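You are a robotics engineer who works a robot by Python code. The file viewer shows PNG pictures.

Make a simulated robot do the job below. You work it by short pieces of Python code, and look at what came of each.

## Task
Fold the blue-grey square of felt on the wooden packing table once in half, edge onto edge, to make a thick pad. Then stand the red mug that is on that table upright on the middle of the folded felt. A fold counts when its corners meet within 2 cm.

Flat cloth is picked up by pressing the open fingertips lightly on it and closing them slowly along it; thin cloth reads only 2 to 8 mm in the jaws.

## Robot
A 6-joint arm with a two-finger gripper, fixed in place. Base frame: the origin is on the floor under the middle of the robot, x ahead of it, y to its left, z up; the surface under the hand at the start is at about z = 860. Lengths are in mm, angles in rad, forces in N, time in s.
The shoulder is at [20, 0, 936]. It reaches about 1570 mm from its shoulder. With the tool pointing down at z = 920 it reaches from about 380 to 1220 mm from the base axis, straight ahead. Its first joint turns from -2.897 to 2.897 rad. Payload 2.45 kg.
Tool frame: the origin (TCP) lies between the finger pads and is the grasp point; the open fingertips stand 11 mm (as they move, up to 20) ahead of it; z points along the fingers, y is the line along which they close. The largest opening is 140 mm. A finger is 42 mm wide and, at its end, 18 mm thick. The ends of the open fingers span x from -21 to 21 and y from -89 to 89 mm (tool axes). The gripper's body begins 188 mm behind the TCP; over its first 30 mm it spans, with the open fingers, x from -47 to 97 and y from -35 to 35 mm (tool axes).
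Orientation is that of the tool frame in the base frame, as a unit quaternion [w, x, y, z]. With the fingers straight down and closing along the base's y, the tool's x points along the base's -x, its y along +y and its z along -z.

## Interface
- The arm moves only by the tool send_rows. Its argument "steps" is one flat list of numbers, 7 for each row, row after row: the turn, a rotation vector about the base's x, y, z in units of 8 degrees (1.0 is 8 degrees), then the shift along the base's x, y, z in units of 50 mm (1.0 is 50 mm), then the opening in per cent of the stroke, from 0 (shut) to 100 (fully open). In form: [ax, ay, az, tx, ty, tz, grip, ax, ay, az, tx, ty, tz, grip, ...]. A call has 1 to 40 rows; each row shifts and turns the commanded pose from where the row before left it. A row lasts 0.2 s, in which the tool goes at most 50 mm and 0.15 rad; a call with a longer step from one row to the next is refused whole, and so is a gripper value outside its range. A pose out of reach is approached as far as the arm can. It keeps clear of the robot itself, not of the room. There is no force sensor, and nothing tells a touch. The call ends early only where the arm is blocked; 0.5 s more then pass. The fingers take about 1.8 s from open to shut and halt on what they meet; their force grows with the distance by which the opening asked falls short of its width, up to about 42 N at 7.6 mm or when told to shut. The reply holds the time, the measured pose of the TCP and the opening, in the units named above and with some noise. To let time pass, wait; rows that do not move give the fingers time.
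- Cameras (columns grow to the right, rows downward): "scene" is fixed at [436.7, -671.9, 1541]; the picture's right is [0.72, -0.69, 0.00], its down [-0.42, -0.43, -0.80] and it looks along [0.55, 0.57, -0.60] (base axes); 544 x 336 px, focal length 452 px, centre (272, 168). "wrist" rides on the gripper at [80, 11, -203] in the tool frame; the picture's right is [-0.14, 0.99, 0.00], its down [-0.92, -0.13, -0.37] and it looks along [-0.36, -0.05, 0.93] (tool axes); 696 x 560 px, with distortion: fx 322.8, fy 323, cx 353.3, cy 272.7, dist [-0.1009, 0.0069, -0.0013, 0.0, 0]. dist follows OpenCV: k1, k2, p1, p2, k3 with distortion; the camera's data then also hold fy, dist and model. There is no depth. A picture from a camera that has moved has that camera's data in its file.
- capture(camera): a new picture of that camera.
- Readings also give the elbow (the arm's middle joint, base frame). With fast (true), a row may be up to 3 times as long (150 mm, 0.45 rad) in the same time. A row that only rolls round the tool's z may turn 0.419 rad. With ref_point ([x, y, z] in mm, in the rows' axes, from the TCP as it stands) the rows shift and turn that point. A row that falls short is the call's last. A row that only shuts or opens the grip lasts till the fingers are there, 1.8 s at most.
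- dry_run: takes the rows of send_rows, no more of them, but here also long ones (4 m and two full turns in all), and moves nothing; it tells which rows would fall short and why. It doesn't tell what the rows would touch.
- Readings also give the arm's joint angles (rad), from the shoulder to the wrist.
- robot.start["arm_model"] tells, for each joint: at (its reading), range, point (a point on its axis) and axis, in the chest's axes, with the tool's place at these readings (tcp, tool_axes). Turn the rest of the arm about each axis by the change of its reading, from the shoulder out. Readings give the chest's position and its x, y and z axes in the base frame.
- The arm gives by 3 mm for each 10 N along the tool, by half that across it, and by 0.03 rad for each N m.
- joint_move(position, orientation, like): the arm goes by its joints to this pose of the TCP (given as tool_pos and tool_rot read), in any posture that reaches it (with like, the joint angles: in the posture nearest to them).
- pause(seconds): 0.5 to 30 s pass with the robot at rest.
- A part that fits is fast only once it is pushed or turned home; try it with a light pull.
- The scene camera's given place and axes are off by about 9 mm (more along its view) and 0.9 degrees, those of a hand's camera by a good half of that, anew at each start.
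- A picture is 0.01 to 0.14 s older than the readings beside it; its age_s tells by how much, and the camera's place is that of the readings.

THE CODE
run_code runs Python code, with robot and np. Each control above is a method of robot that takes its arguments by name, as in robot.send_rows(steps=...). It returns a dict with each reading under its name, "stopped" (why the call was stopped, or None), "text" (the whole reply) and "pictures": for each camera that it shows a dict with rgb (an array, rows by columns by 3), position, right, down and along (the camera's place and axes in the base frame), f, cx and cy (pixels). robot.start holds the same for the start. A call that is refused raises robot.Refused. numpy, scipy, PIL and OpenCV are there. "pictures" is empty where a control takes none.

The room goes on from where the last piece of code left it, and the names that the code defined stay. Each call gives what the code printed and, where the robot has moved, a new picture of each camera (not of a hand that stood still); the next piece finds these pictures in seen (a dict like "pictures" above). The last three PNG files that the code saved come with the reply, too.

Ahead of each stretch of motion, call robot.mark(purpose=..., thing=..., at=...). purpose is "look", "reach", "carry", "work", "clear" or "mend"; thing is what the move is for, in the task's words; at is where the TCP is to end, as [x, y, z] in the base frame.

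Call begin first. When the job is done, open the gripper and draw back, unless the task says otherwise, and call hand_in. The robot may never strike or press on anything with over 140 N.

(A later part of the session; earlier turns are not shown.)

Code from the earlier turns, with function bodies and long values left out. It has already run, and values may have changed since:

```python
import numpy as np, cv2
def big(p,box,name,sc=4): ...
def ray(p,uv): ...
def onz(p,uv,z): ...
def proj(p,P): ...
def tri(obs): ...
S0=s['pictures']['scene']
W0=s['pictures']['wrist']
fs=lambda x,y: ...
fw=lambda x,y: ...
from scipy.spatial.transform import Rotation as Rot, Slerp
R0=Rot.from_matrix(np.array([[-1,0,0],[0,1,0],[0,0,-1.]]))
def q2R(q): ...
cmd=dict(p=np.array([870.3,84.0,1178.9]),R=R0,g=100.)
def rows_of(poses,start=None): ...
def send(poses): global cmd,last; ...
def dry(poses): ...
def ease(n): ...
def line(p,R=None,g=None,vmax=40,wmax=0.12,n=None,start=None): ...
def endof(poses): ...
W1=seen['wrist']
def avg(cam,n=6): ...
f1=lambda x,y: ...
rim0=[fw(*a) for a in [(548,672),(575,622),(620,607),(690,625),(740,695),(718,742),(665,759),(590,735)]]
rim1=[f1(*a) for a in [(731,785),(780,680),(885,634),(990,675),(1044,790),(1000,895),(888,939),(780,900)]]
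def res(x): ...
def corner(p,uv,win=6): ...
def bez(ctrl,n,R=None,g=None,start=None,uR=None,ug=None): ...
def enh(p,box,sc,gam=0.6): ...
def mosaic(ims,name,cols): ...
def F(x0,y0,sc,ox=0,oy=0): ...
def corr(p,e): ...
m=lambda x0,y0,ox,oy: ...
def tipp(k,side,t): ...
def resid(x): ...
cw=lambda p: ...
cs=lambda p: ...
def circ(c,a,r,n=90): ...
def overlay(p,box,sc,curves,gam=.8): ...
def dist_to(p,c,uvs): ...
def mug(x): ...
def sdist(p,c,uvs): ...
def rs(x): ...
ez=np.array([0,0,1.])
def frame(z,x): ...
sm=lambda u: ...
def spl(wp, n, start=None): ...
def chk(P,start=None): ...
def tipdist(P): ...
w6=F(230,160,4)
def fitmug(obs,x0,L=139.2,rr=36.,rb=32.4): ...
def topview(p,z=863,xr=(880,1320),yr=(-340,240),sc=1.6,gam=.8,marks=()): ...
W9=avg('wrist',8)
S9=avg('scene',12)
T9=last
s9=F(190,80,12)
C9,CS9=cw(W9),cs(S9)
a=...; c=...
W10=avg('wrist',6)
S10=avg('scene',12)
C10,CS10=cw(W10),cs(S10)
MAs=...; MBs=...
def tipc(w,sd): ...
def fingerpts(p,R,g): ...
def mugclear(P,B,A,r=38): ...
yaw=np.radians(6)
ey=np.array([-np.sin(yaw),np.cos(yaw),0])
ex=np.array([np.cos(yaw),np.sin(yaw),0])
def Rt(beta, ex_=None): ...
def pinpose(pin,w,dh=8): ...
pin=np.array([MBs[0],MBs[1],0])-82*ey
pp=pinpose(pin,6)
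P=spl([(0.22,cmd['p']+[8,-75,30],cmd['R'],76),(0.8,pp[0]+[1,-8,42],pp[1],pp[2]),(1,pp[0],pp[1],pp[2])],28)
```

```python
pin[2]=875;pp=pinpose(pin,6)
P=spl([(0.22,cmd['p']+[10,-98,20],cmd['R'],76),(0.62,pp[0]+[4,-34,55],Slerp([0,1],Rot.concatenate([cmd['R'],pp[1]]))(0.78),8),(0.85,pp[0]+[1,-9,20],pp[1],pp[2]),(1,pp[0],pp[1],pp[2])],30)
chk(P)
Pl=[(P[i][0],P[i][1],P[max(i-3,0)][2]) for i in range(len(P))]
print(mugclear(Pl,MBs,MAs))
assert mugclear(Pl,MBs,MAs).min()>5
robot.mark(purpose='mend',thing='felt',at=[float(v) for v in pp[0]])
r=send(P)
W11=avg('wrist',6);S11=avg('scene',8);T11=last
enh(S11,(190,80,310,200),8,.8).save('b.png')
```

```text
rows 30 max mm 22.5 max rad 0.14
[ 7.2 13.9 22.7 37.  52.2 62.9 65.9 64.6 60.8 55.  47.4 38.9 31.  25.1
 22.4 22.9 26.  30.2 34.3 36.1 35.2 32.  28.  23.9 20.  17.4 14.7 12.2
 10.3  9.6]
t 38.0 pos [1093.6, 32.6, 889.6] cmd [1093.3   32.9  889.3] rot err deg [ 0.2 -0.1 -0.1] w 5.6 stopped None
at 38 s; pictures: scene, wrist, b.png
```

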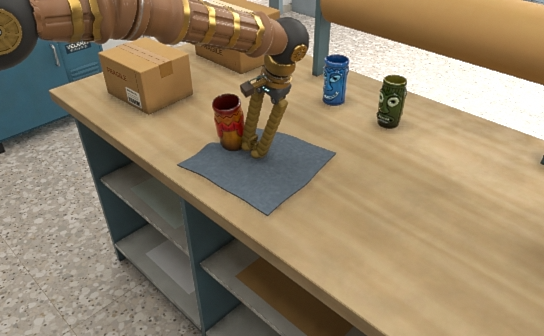

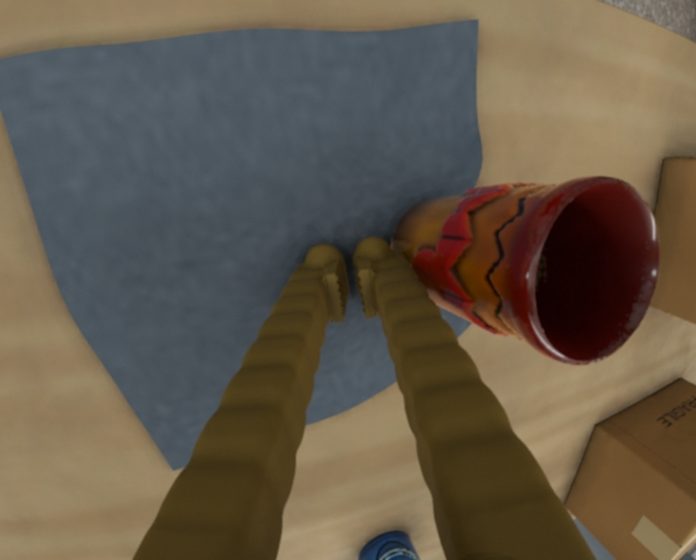

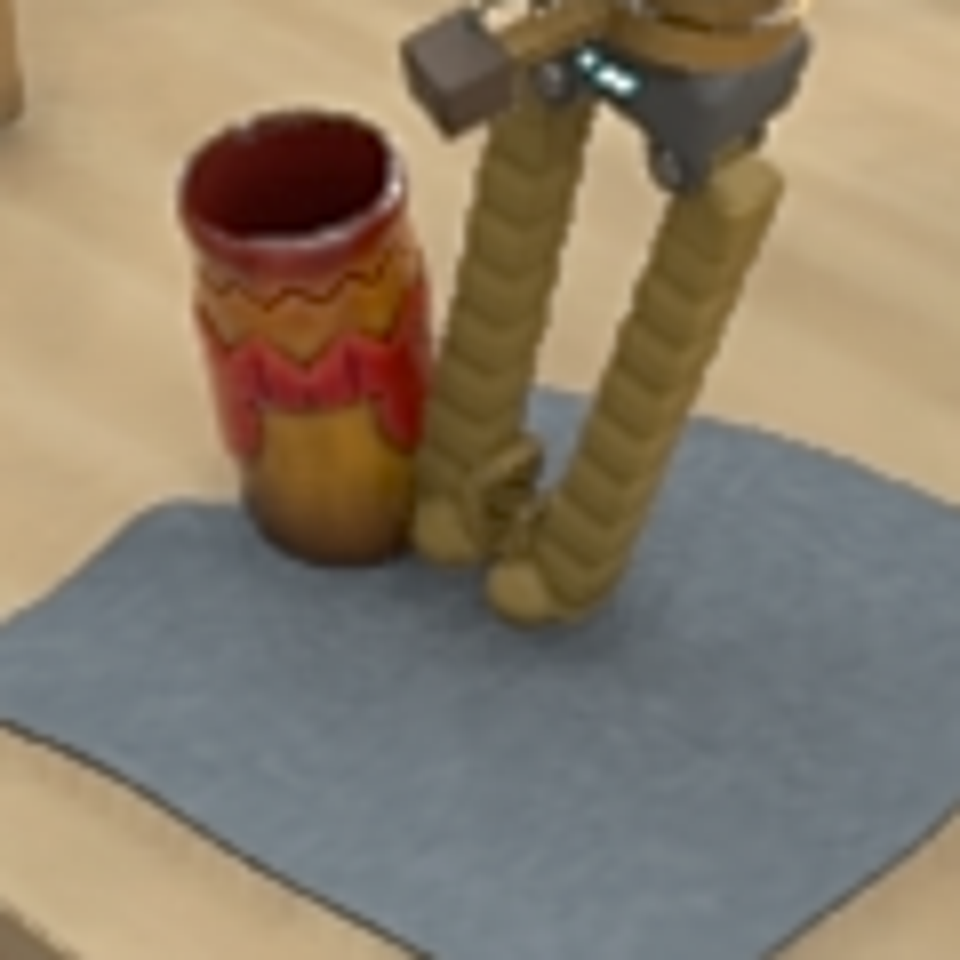

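```python
pin[2]=867;pp=pinpose(pin,6)
robot.mark(purpose='mend',thing='felt',at=[float(v) for v in pp[0]])
r=send(line(pp[0],pp[1],n=3))
W12=avg('wrist',6);S12=avg('scene',8);T12=last
enh(S12,(190,80,310,200),8,.8).save('b.png')
topview(cw(W12),sc=1.6,yr=(-240,340),z=864).save('a.png')
```

```text
t 38.9 pos [1094.5, 31.9, 887.1] cmd [1093.3   32.9  881.3] rot err deg [-0.1 -0.  -0.1] w 5.3 stopped None
at 39 s; pictures: scene, wrist, b.png, a.png
```

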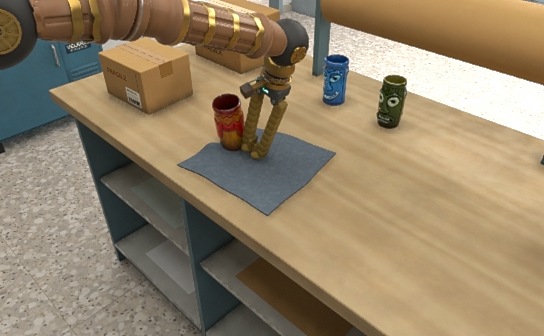

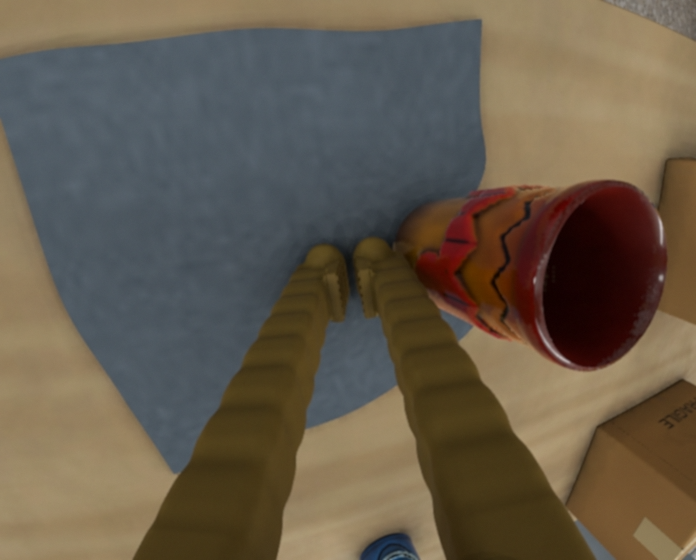

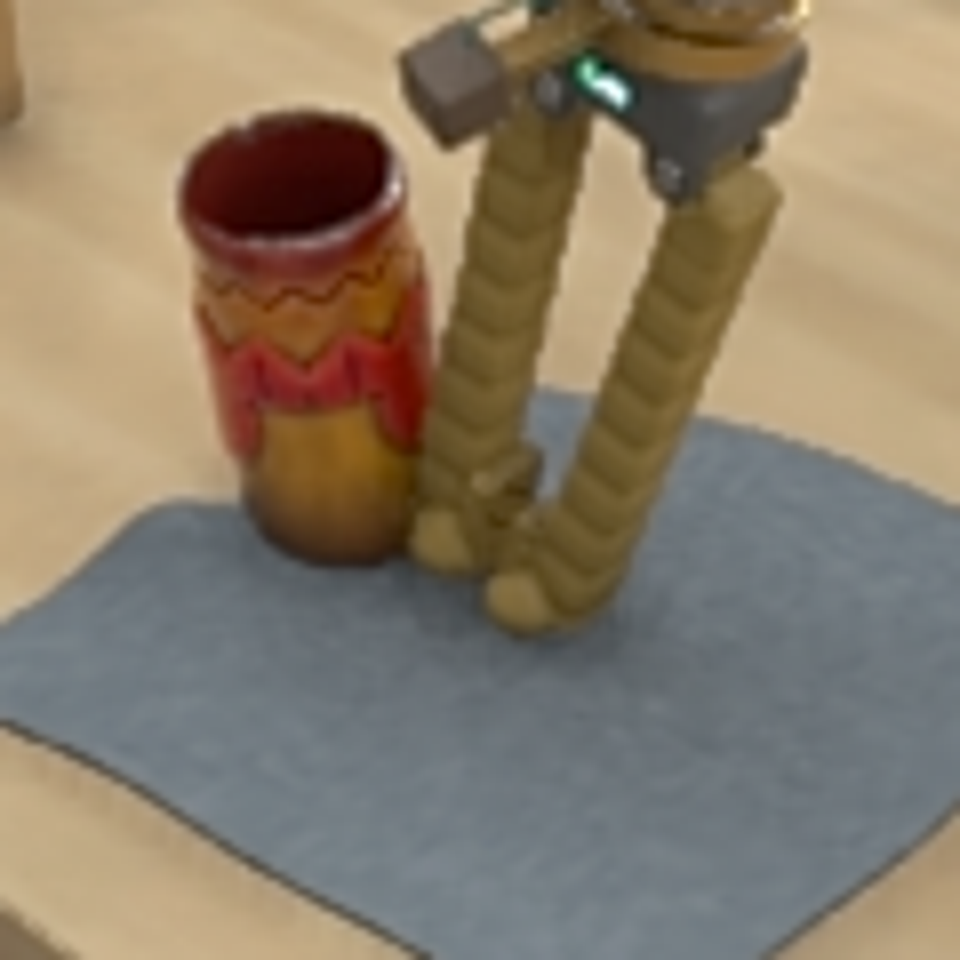

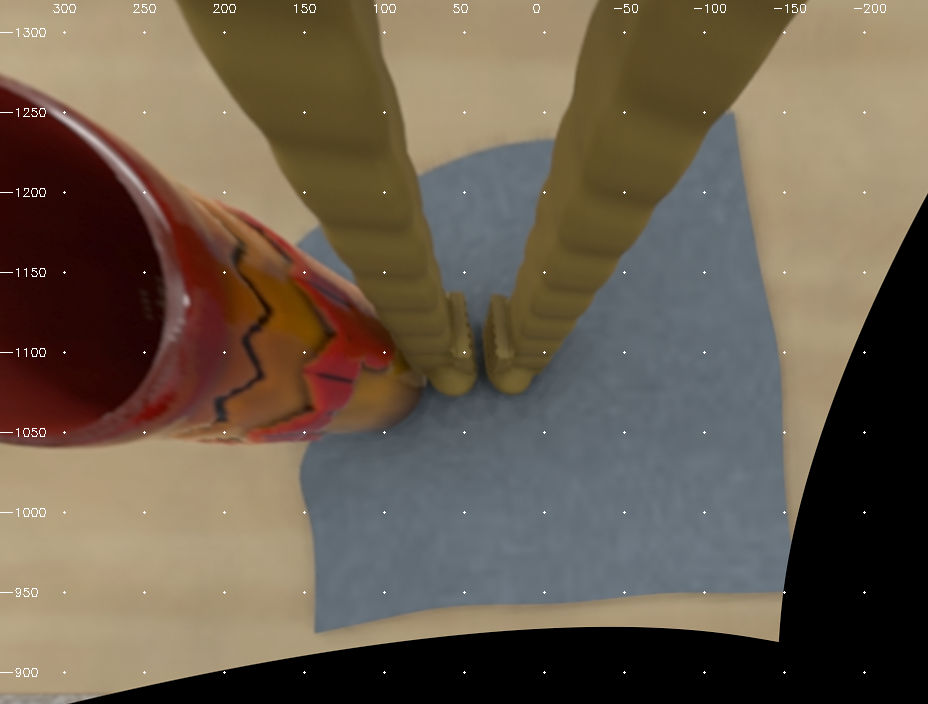

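```python
pin[2]=866.5
P=[pinpose(pin,w) for w in np.arange(9.2,39,3.2)]
chk(P)
robot.mark(purpose='mend',thing='red mug',at=[float(v) for v in P[-1][0]])
r=send(P)
W13=avg('wrist',4);S13=avg('scene',8);T13=last
enh(S13,(170,70,345,220),6,.8).save('b.png')
```

```text
rows 10 max mm 2.0 max rad 0.035
t 41.4 pos [1091.4, 49.2, 886.7] cmd [1091.4   51.   881.3] rot err deg [0.2 0.  0.2] w 36.4 stopped None
at 41 s; pictures: scene, wrist, b.png
```

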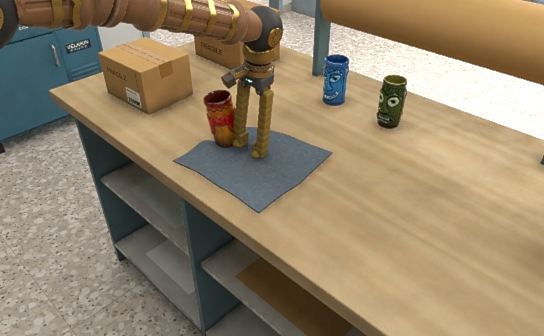

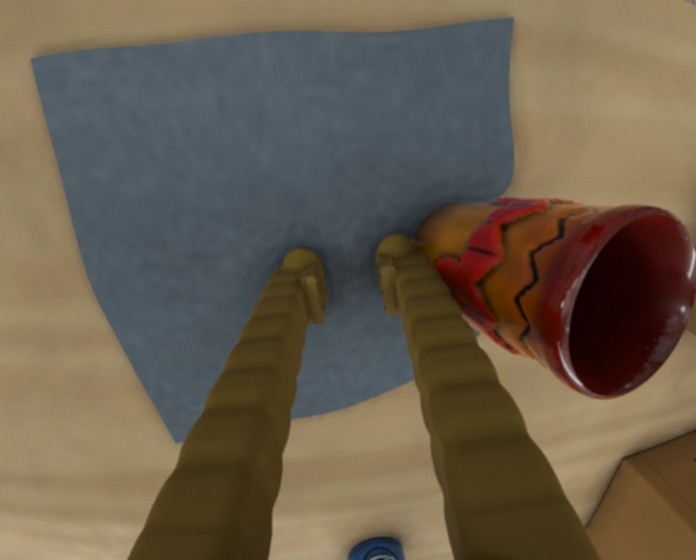

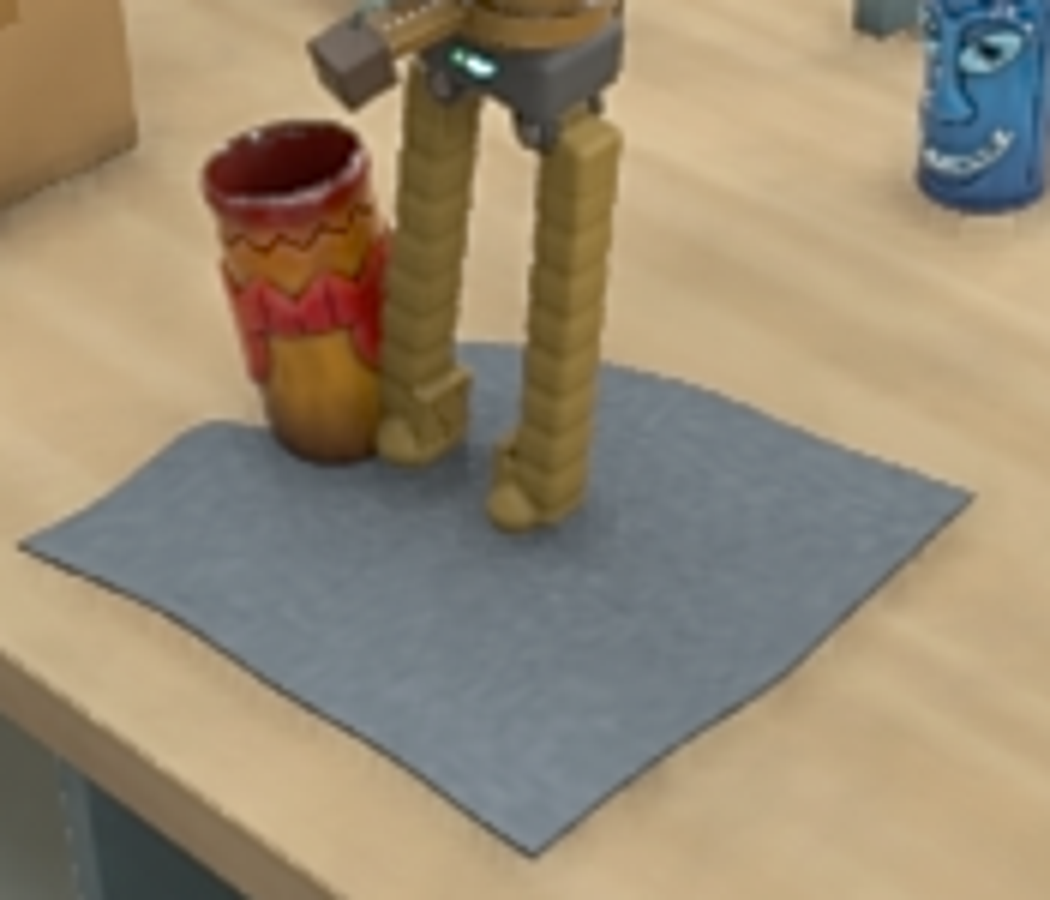

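```python
mosaic([topview(cw(W12),sc=1.5,yr=(-200,260),z=864),topview(cw(W13),sc=1.5,yr=(-200,260),z=864),topview(cs(S12),sc=1.5,yr=(-200,260),z=864),topview(cs(S13),sc=1.5,yr=(-200,260),z=864)],'a.png',2)
mosaic([enh(S12,(195,80,285,170),8,.8),enh(S13,(195,80,285,170),8,.8)],'b.png',2)
enh(W13,(340,170,696,420),3,.6).save('c.png')
```

```text
at 41 s; pictures: a.png, b.png, c.png
```

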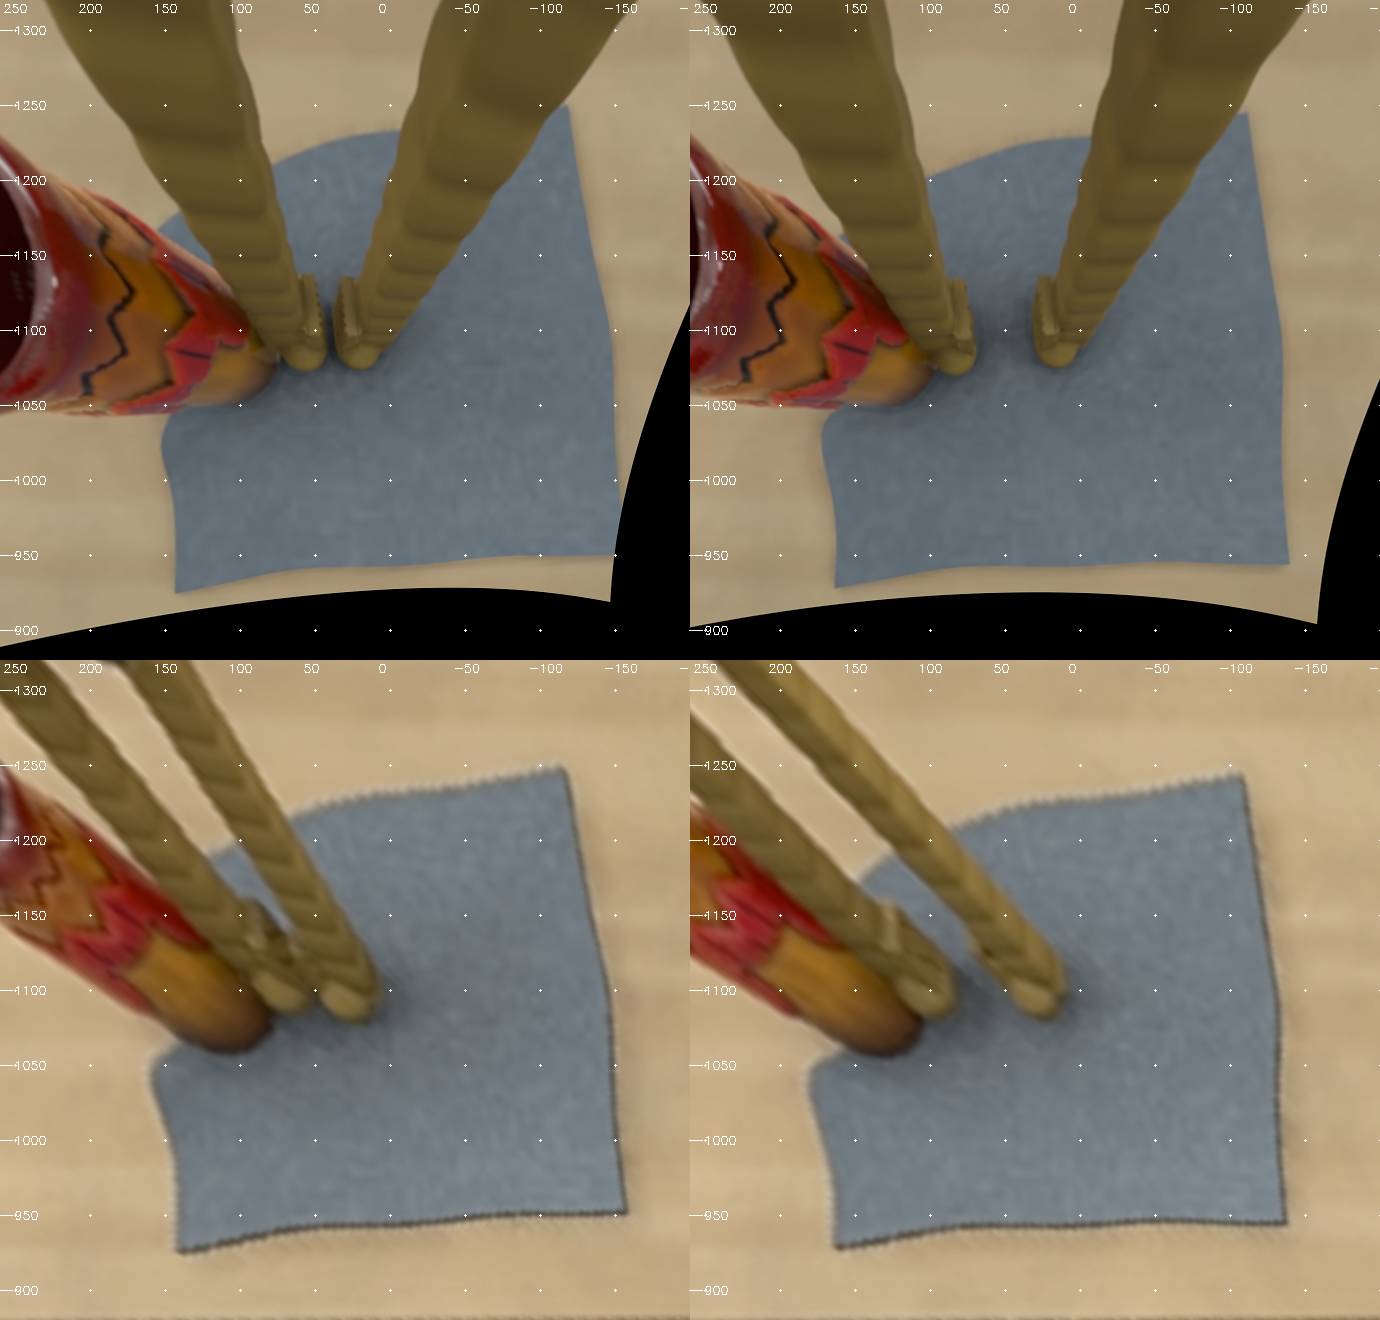

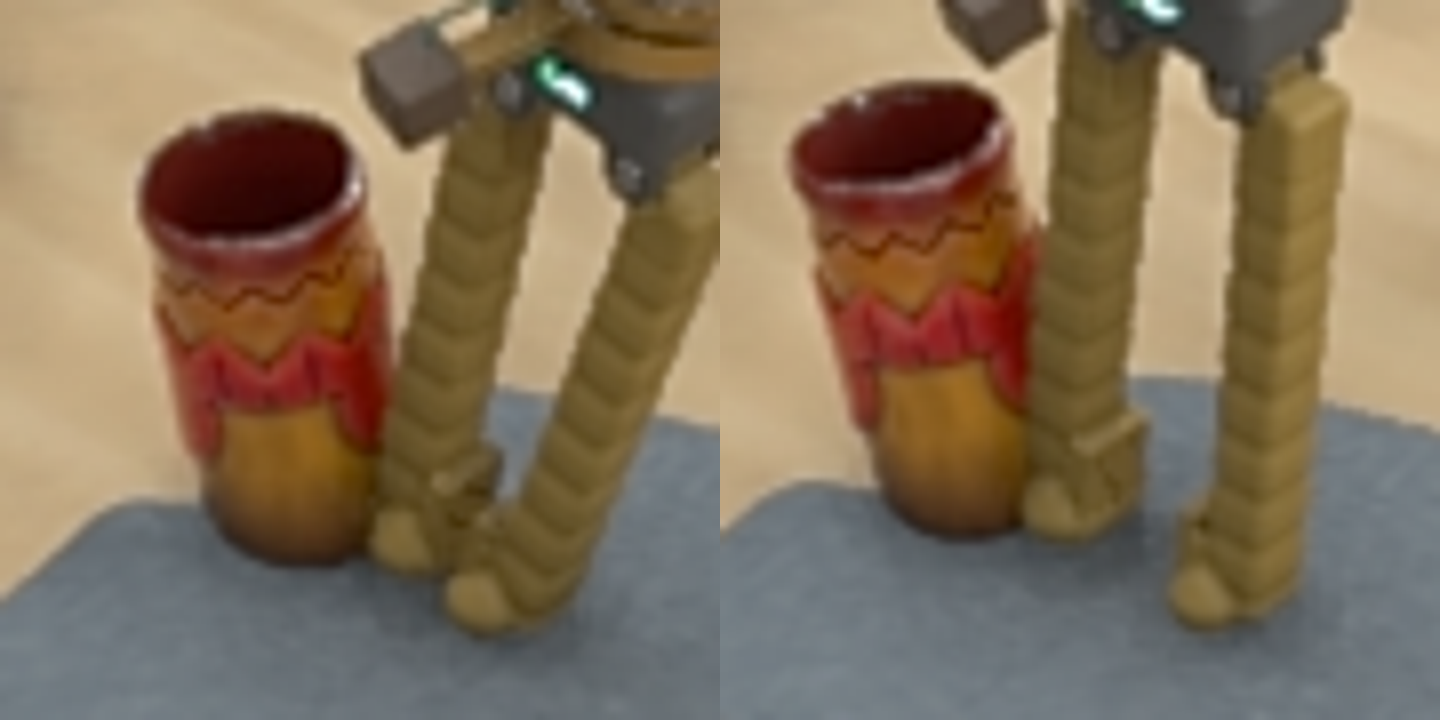

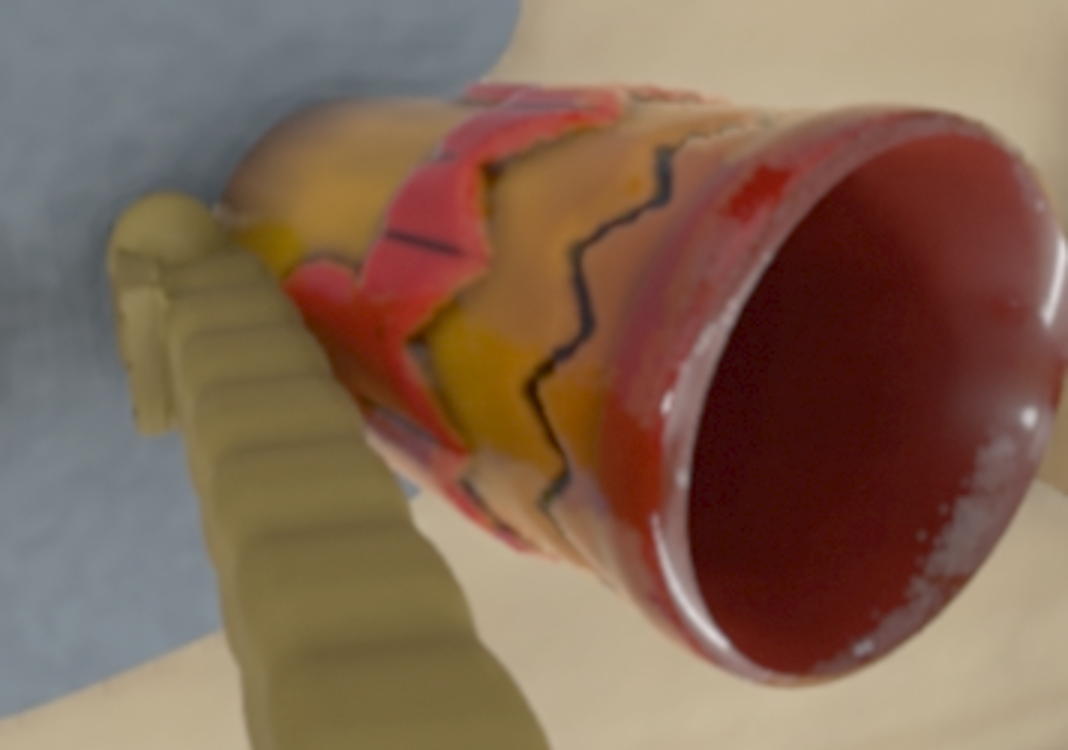

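```python
for i in range(2):
    r=robot.pause(seconds=0.5);print(r['t'],r['tool_pos'],r['width'],np.degrees((q2R(r['tool_rot'])*cmd['R'].inv()).as_rotvec()))
W14=avg('wrist',4);S14=avg('scene',8)
w14=F(340,170,3);s14=F(195,80,8,720)
c,a=fitmug([(cw(W13),'in',[w14(*v) for v in [(690,480),(730,320),(820,190),(930,135),(720,620),(790,668)]],1),
 (cw(W13),'rim',[w14(*v) for v in [(900,105),(1000,135),(1062,250),(1030,480),(920,630),(790,688)]],1),
 (cw(W13),'base',[w14(*v) for v in [(222,190),(255,140),(310,105)]],1),
 (cs(S13),'base',[s14(*v) for v in [(885,495),(915,528),(960,540),(1010,528)]],2),
 (cs(S13),'rim',[s14(*v) for v in [(788,155),(820,112),(880,87),(940,81),(995,97),(1012,125)]],2)],np.r_[1082,130,872,0,.15,1])
mosaic([enh(W13,(340,170,696,420),2,.6),enh(W14,(340,170,696,420),2,.6)],'a.png',2)
```

```text
41.9 [1091.3, 49.3, 886.8] 36.4 [ 0.2 -0.1  0.2]
42.4 [1091.3, 49.3, 886.8] 36.4 [ 0.2 -0.1  0.2]
base [1084.1  125.2  867.7] axis [-0.131, 0.065, 0.989] elev 81.6 rin 32.5 [-0.  -1.2 -0.   0.8  0.6 -0.9  0.8  1.  -2.6 -1.2  0.3  0.1  0.3 -0.1
  0.6  2.2  2.7 -2.2 -2.3 -3.4 -0.5 -0.1 -0.3 -0.6 -0.7  0.6  0.5]
at 42 s; pictures: scene, wrist, a.png
```

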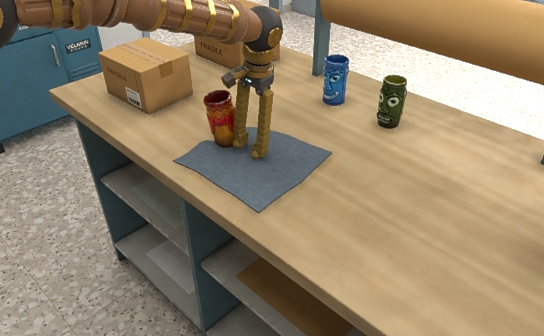

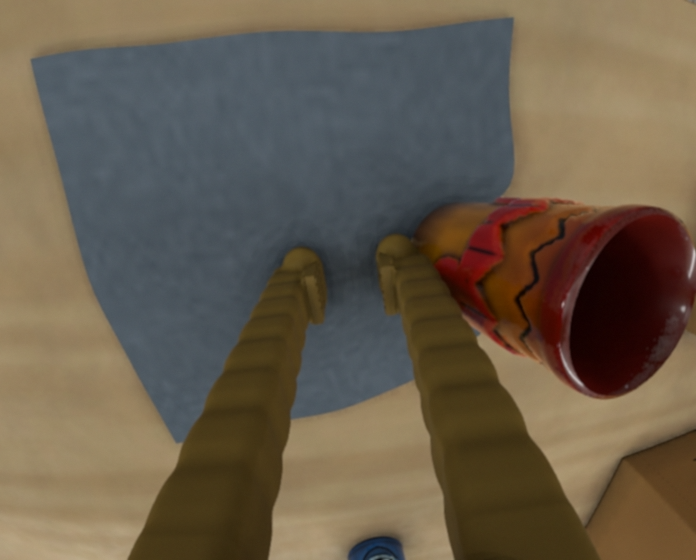

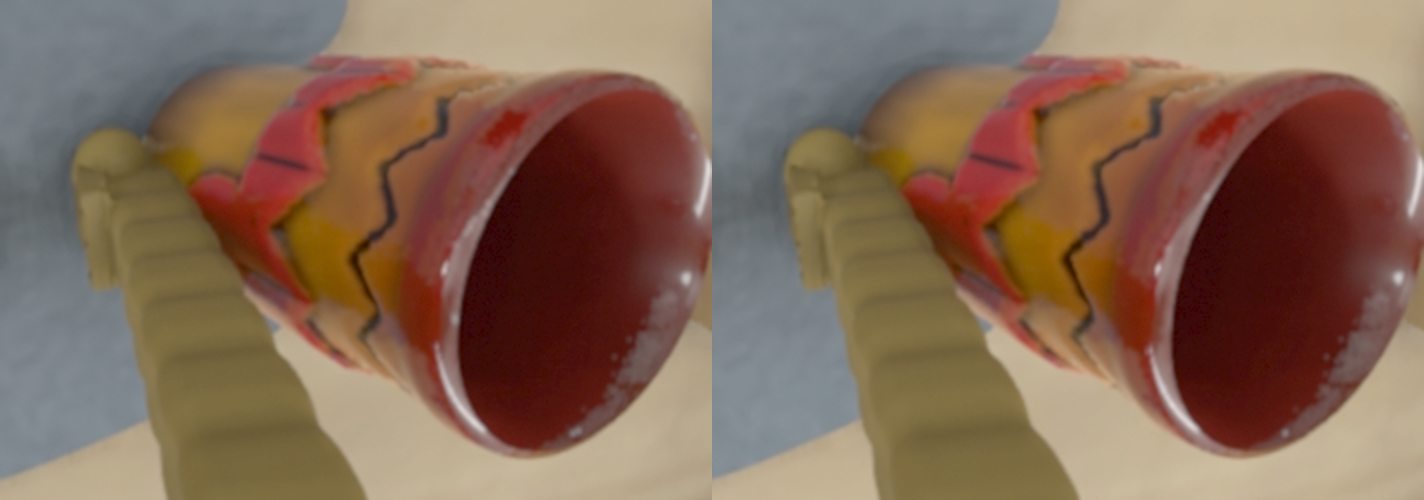

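```python
pin[2]=857
pp=pinpose(pin,38,dh=9)
P=line(pp[0],pp[1],n=3)+[pinpose(pin,w,dh=9) for w in (41.2,44.4,47.6,50.8)]
robot.mark(purpose='mend',thing='red mug',at=[float(v) for v in P[-1][0]])
r=send(P)
W15=avg('wrist',4);S15=avg('scene',8);T15=last
mosaic([topview(cw(W14),sc=1.5,yr=(-200,260),z=864),topview(cw(W15),sc=1.5,yr=(-200,260),z=864),topview(cs(S14),sc=1.5,yr=(-200,260),z=864),topview(cs(S15),sc=1.5,yr=(-200,260),z=864)],'a.png',2)
mosaic([enh(S14,(190,80,280,170),8,.8),enh(S15,(190,80,280,170),8,.8)],'b.png',2)
```

```text
t 44.0 pos [1091.5, 54.3, 887.1] cmd [1090.7   57.5  871.9] rot err deg [0.3 0.2 0.1] w 45.9 stopped None
at 44 s; pictures: scene, wrist, a.png, b.png
```

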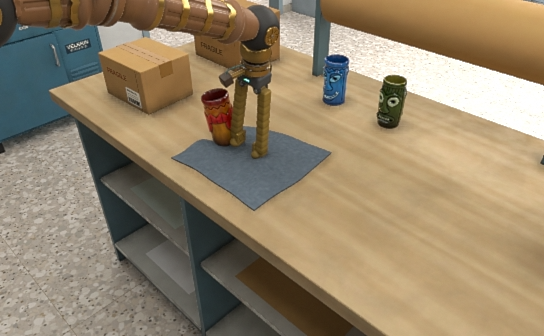

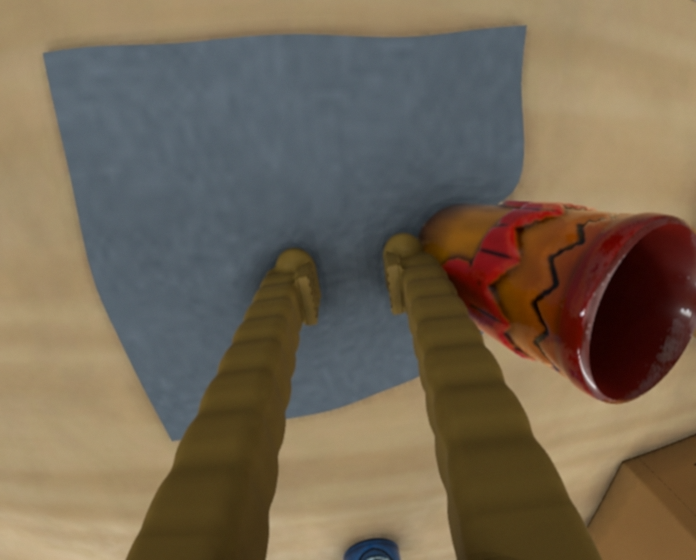

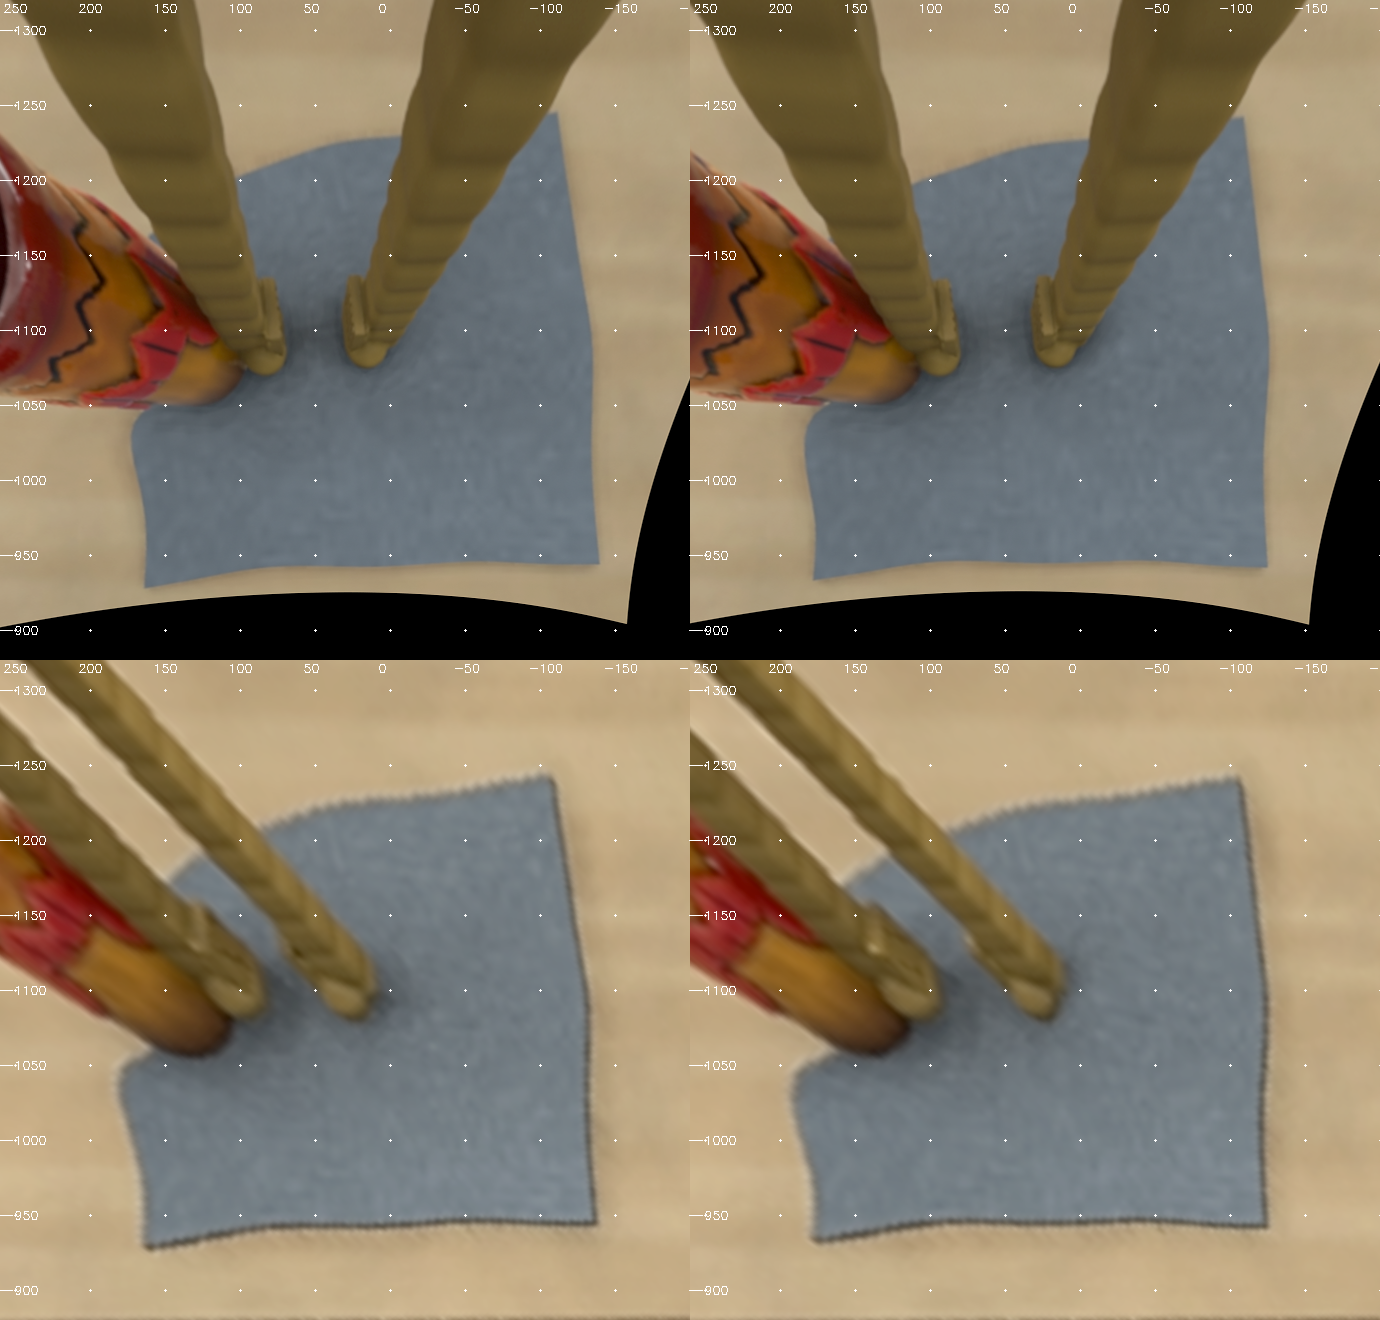

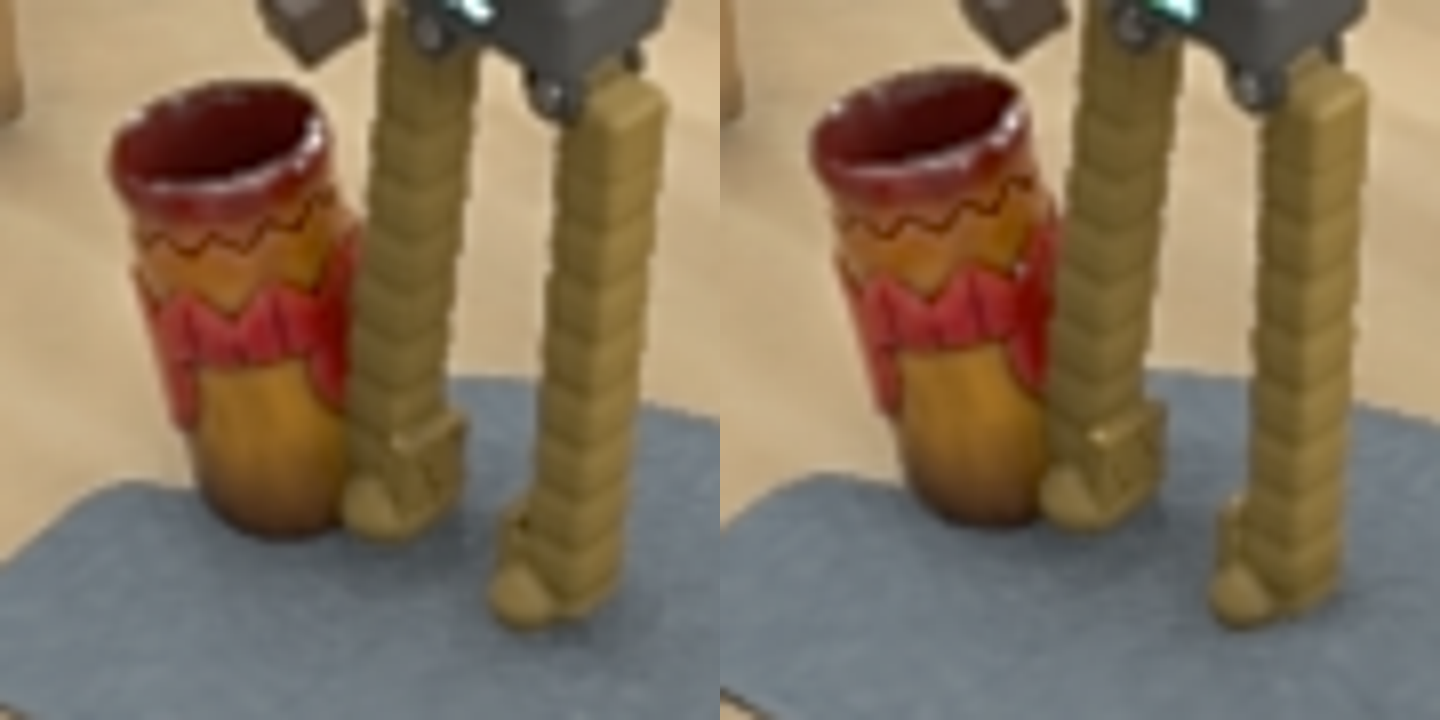

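```python
P=[]
for w,z in ((46,859),(41,863),(36,867),(31,872)):
    pin[2]=z;P.append(pinpose(pin,w,dh=9))
st=endof(P)
yaw2=np.radians(2);ah=np.array([-np.sin(yaw2),np.cos(yaw2),0]);side=np.cross(ah,ez)
def Rgrip(deg):   # closing along x, camera on the -y side; the hand's top leans to +y by deg
    a_=np.radians(deg);return frame(-(np.sin(a_)*ah+np.cos(a_)*ez),-np.cos(a_)*ah+np.sin(a_)*ez)
pre=np.array([1082,35,965.])
P+=spl([(0.3,st['p']+[0,-18,45],Slerp([0,1],Rot.concatenate([st['R'],Rgrip(-30)]))(0.2),25),(0.75,pre+[2,-8,-2],Slerp([0,1],Rot.concatenate([st['R'],Rgrip(-30)]))(0.86),55),(1,pre,Rgrip(-30),84)],20,start=st)
chk(P);print(mugclear(P,np.array([1083,135,868.]),np.array([-.08,.04,.996])))
robot.mark(purpose='mend',thing='red mug',at=[1078,128,950])
r=send(P)
W16=avg('wrist',6);S16=avg('scene',10);T16=last
enh(S16,(180,70,270,160),12,.8).save('b.png')
enh(W16,(240,200,480,460),4,.6).save('a.png')
```

```text
rows 24 max mm 11.0 max rad 0.137
[-1.6  3.6  8.8 13.9 15.2 18.  21.7 25.3 28.1 29.2 28.8 28.2 28.  28.9
 31.1 34.7 39.2 44.  48.4 52.1 56.  59.8 62.8 64. ]
t 49.2 pos [1082.4, 34.6, 964.5] cmd [1082.   35.  965.] rot err deg [-0.2  0.1  0.1] w 118.3 stopped None
at 49 s; pictures: scene, wrist, b.png, a.png
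```

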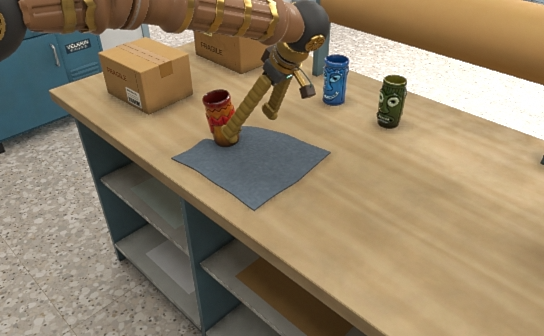

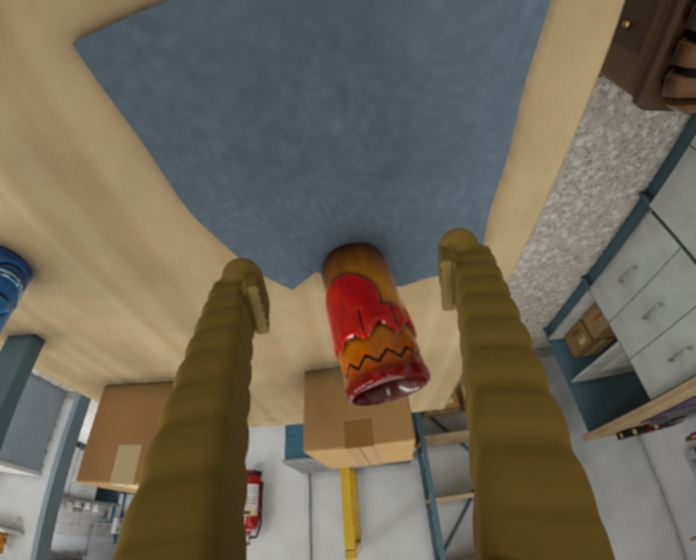

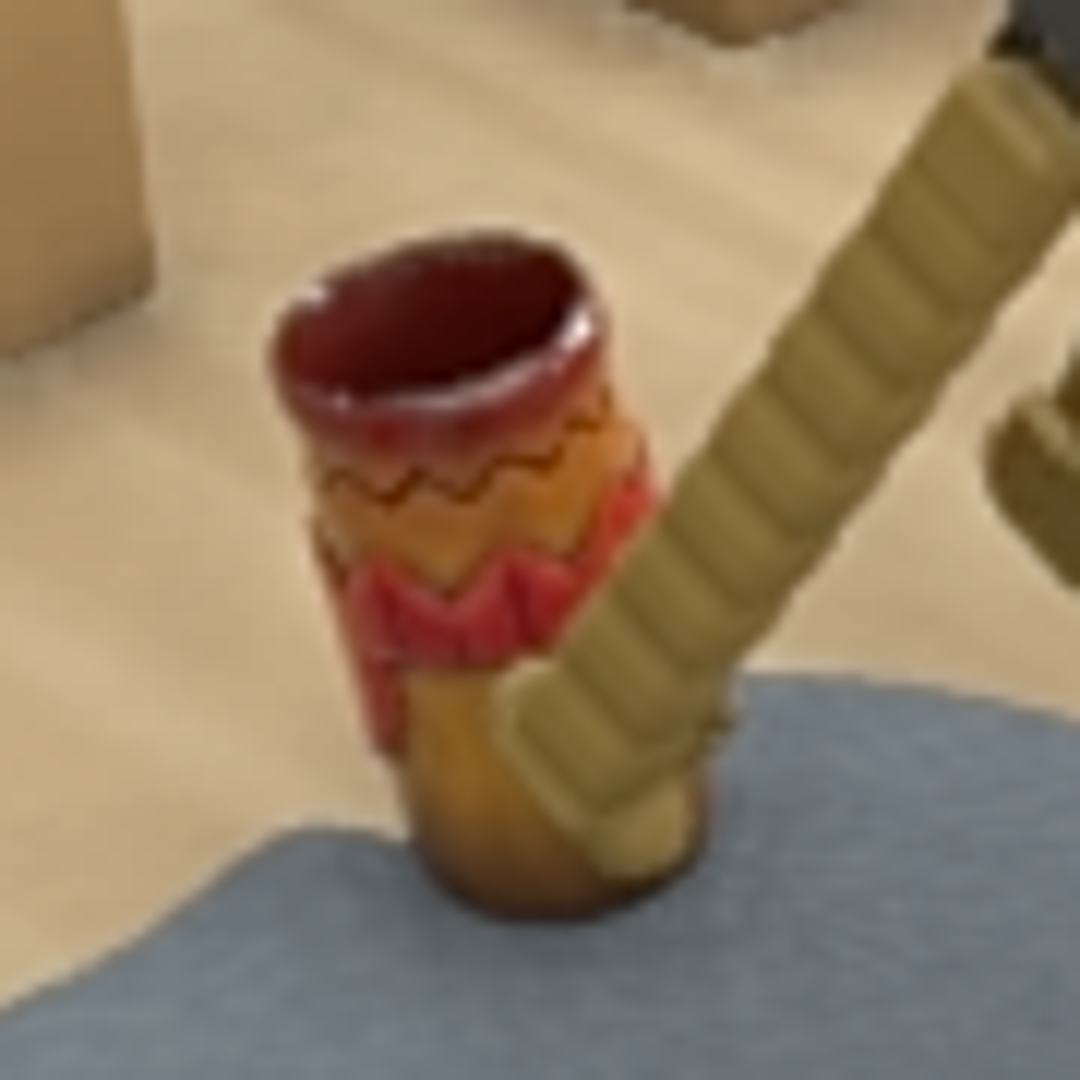

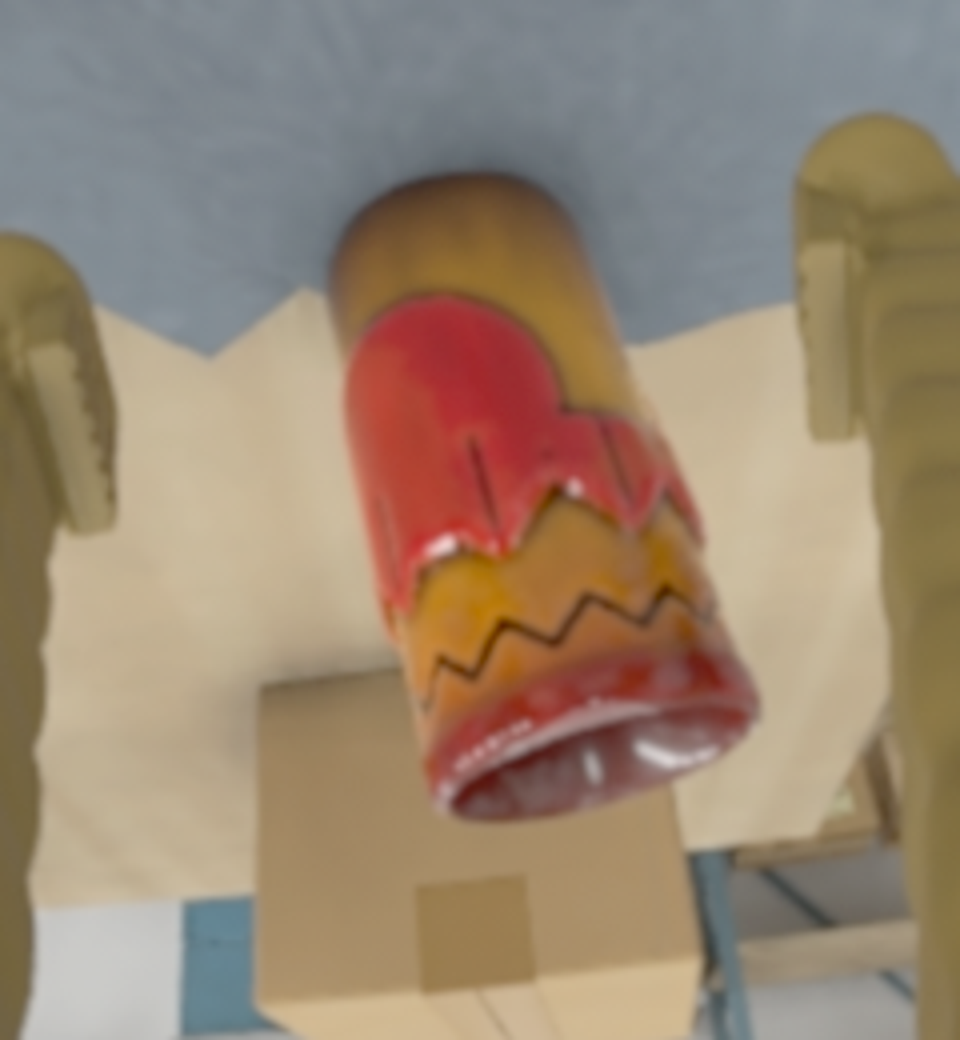

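```python
w16=F(240,200,4);s16=F(180,70,12)
C16,CS16=cw(W16),cs(S16)
MB16,MA16=fitmug([(C16,'in',[w16(*v) for v in [(452,805),(520,758),(600,727),(690,707),(745,712)]],1),
 (C16,'rim',[w16(*v) for v in [(432,795),(470,820),(540,820),(640,792),(720,752),(760,705)]],1),
 (C16,'base',[w16(*v) for v in [(350,220),(400,187),(470,171),(530,180),(565,205)]],1),
 (CS16,'base',[s16(*v) for v in [(420,860),(470,905),(545,925),(620,905),(690,860)]],2),
 (CS16,'rim',[s16(*v) for v in [(270,360),(305,295),(380,255),(470,230),(550,240),(605,310)]],2)],np.r_[1084,132,870,-.1,.08,1])
print(MB16+139*MA16, MB16+78*MA16)
topview(C16,sc=1.6,yr=(-200,300),z=864).save('a.png')
```

```text
base [1083.5  128.7  872.1] axis [-0.149, 0.044, 0.988] elev 81.1 rin 31.3 [-0.   0.3 -1.9 -1.3 -0.3  0.9 -0.2 -0.7  0.4 -0.3 -1.3 -0.9  0.1 -0.6
 -1.1 -1.   0.5  1.3 -1.4 -0.1 -0.6 -0.1 -0.6 -2.1 -2.5 -1.5 -1.5  1.4
 -0.1]
[1062.8  134.8 1009.4] [1071.9  132.1  949.1]
at 49 s; pictures: a.png
```

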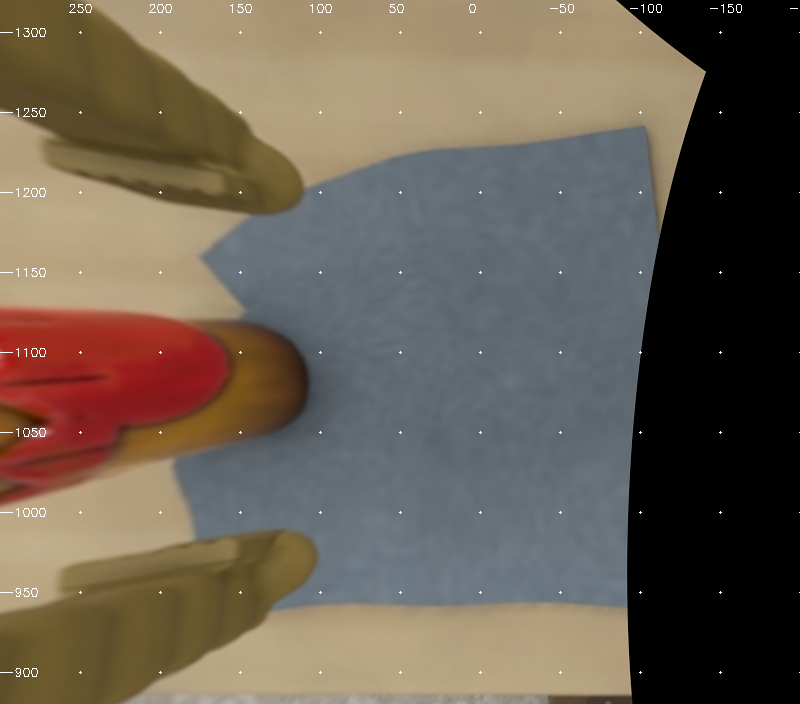

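```python
lean=Rot.from_rotvec(ah*np.radians(-7.5)); print(lean.apply(ez))
G2=MB16+76*MA16
robot.mark(purpose='mend',thing='red mug',at=[float(v) for v in G2])
P=line(G2,lean*Rgrip(-30),g=80,n=7)
print(mugclear(P,MB16,MA16))
P.append((G2,P[-1][1],0))
r=send(P)
W17=avg('wrist',3)
E0=MB16+32*ah;E0[2]=870
def laypose(phi,hand,lf,dy=0):
    f=np.radians(phi);Lr=Rot.from_rotvec(ah*np.radians(-7.5*lf))
    v=(76*np.sin(f)-32*np.cos(f))*ah+(76*np.cos(f)+32*np.sin(f))*ez
    return (E0+Lr.apply(v)+dy*ah,Lr*Rgrip(hand),0)
print(laypose(2.5,-30,1)[0],G2)
```

```text
[-0.1 -0.   1. ]
[51.8 41.8 29.3 19.5 15.3 10.8  9.3]
t 52.6 pos [1071.8, 130.9, 950.1] cmd [1072.2  132.   947.2] rot err deg [-0.2  0.1 -0.1] w 78.8 stopped None
[1073.3  131.7  946.7] [1072.2  132.   947.2]
at 53 s; pictures: scene, wrist
```

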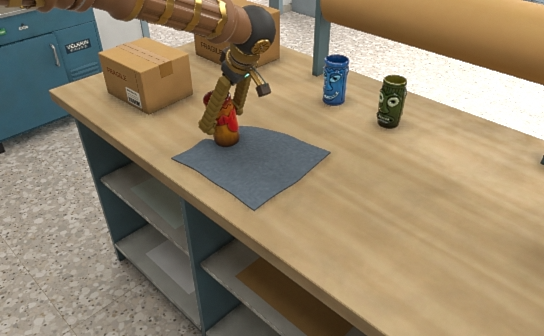

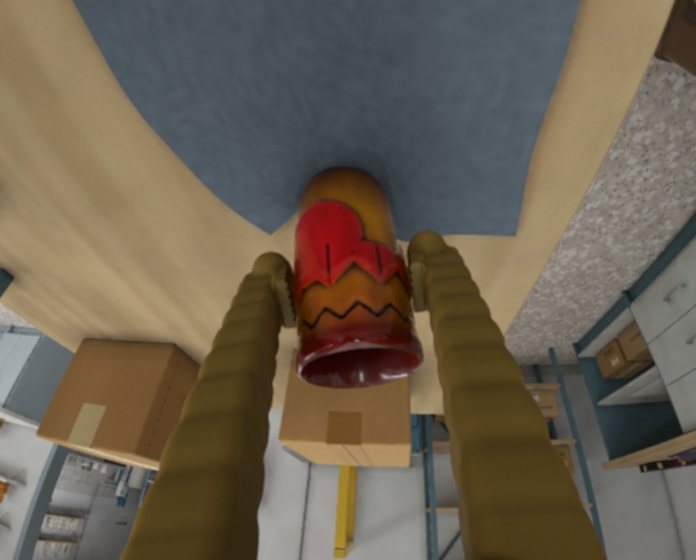

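```python
P=[]
for u in ease(13):
    phi=2.5+52.5*u
    p,R,g=laypose(phi,-30+45*u,1-u,dy=-8*sm((u-.5)*2))
    P.append((p+[0,0,2*(1-u)],R,g))
chk(P)
robot.mark(purpose='mend',thing='red mug',at=[float(v) for v in P[-1][0]])
r=send(P)
W18=avg('wrist',4);S18=avg('scene',10);T18=last
enh(S18,(170,70,290,180),9,.8).save('b.png')
```

```text
rows 13 max mm 8.9 max rad 0.096
t 55.6 pos [1081.4, 198.2, 943.1] cmd [1081.1  196.5  939.8] rot err deg [-0.  -0.  -0.2] w 78.8 stopped None
at 56 s; pictures: scene, wrist, b.png
```

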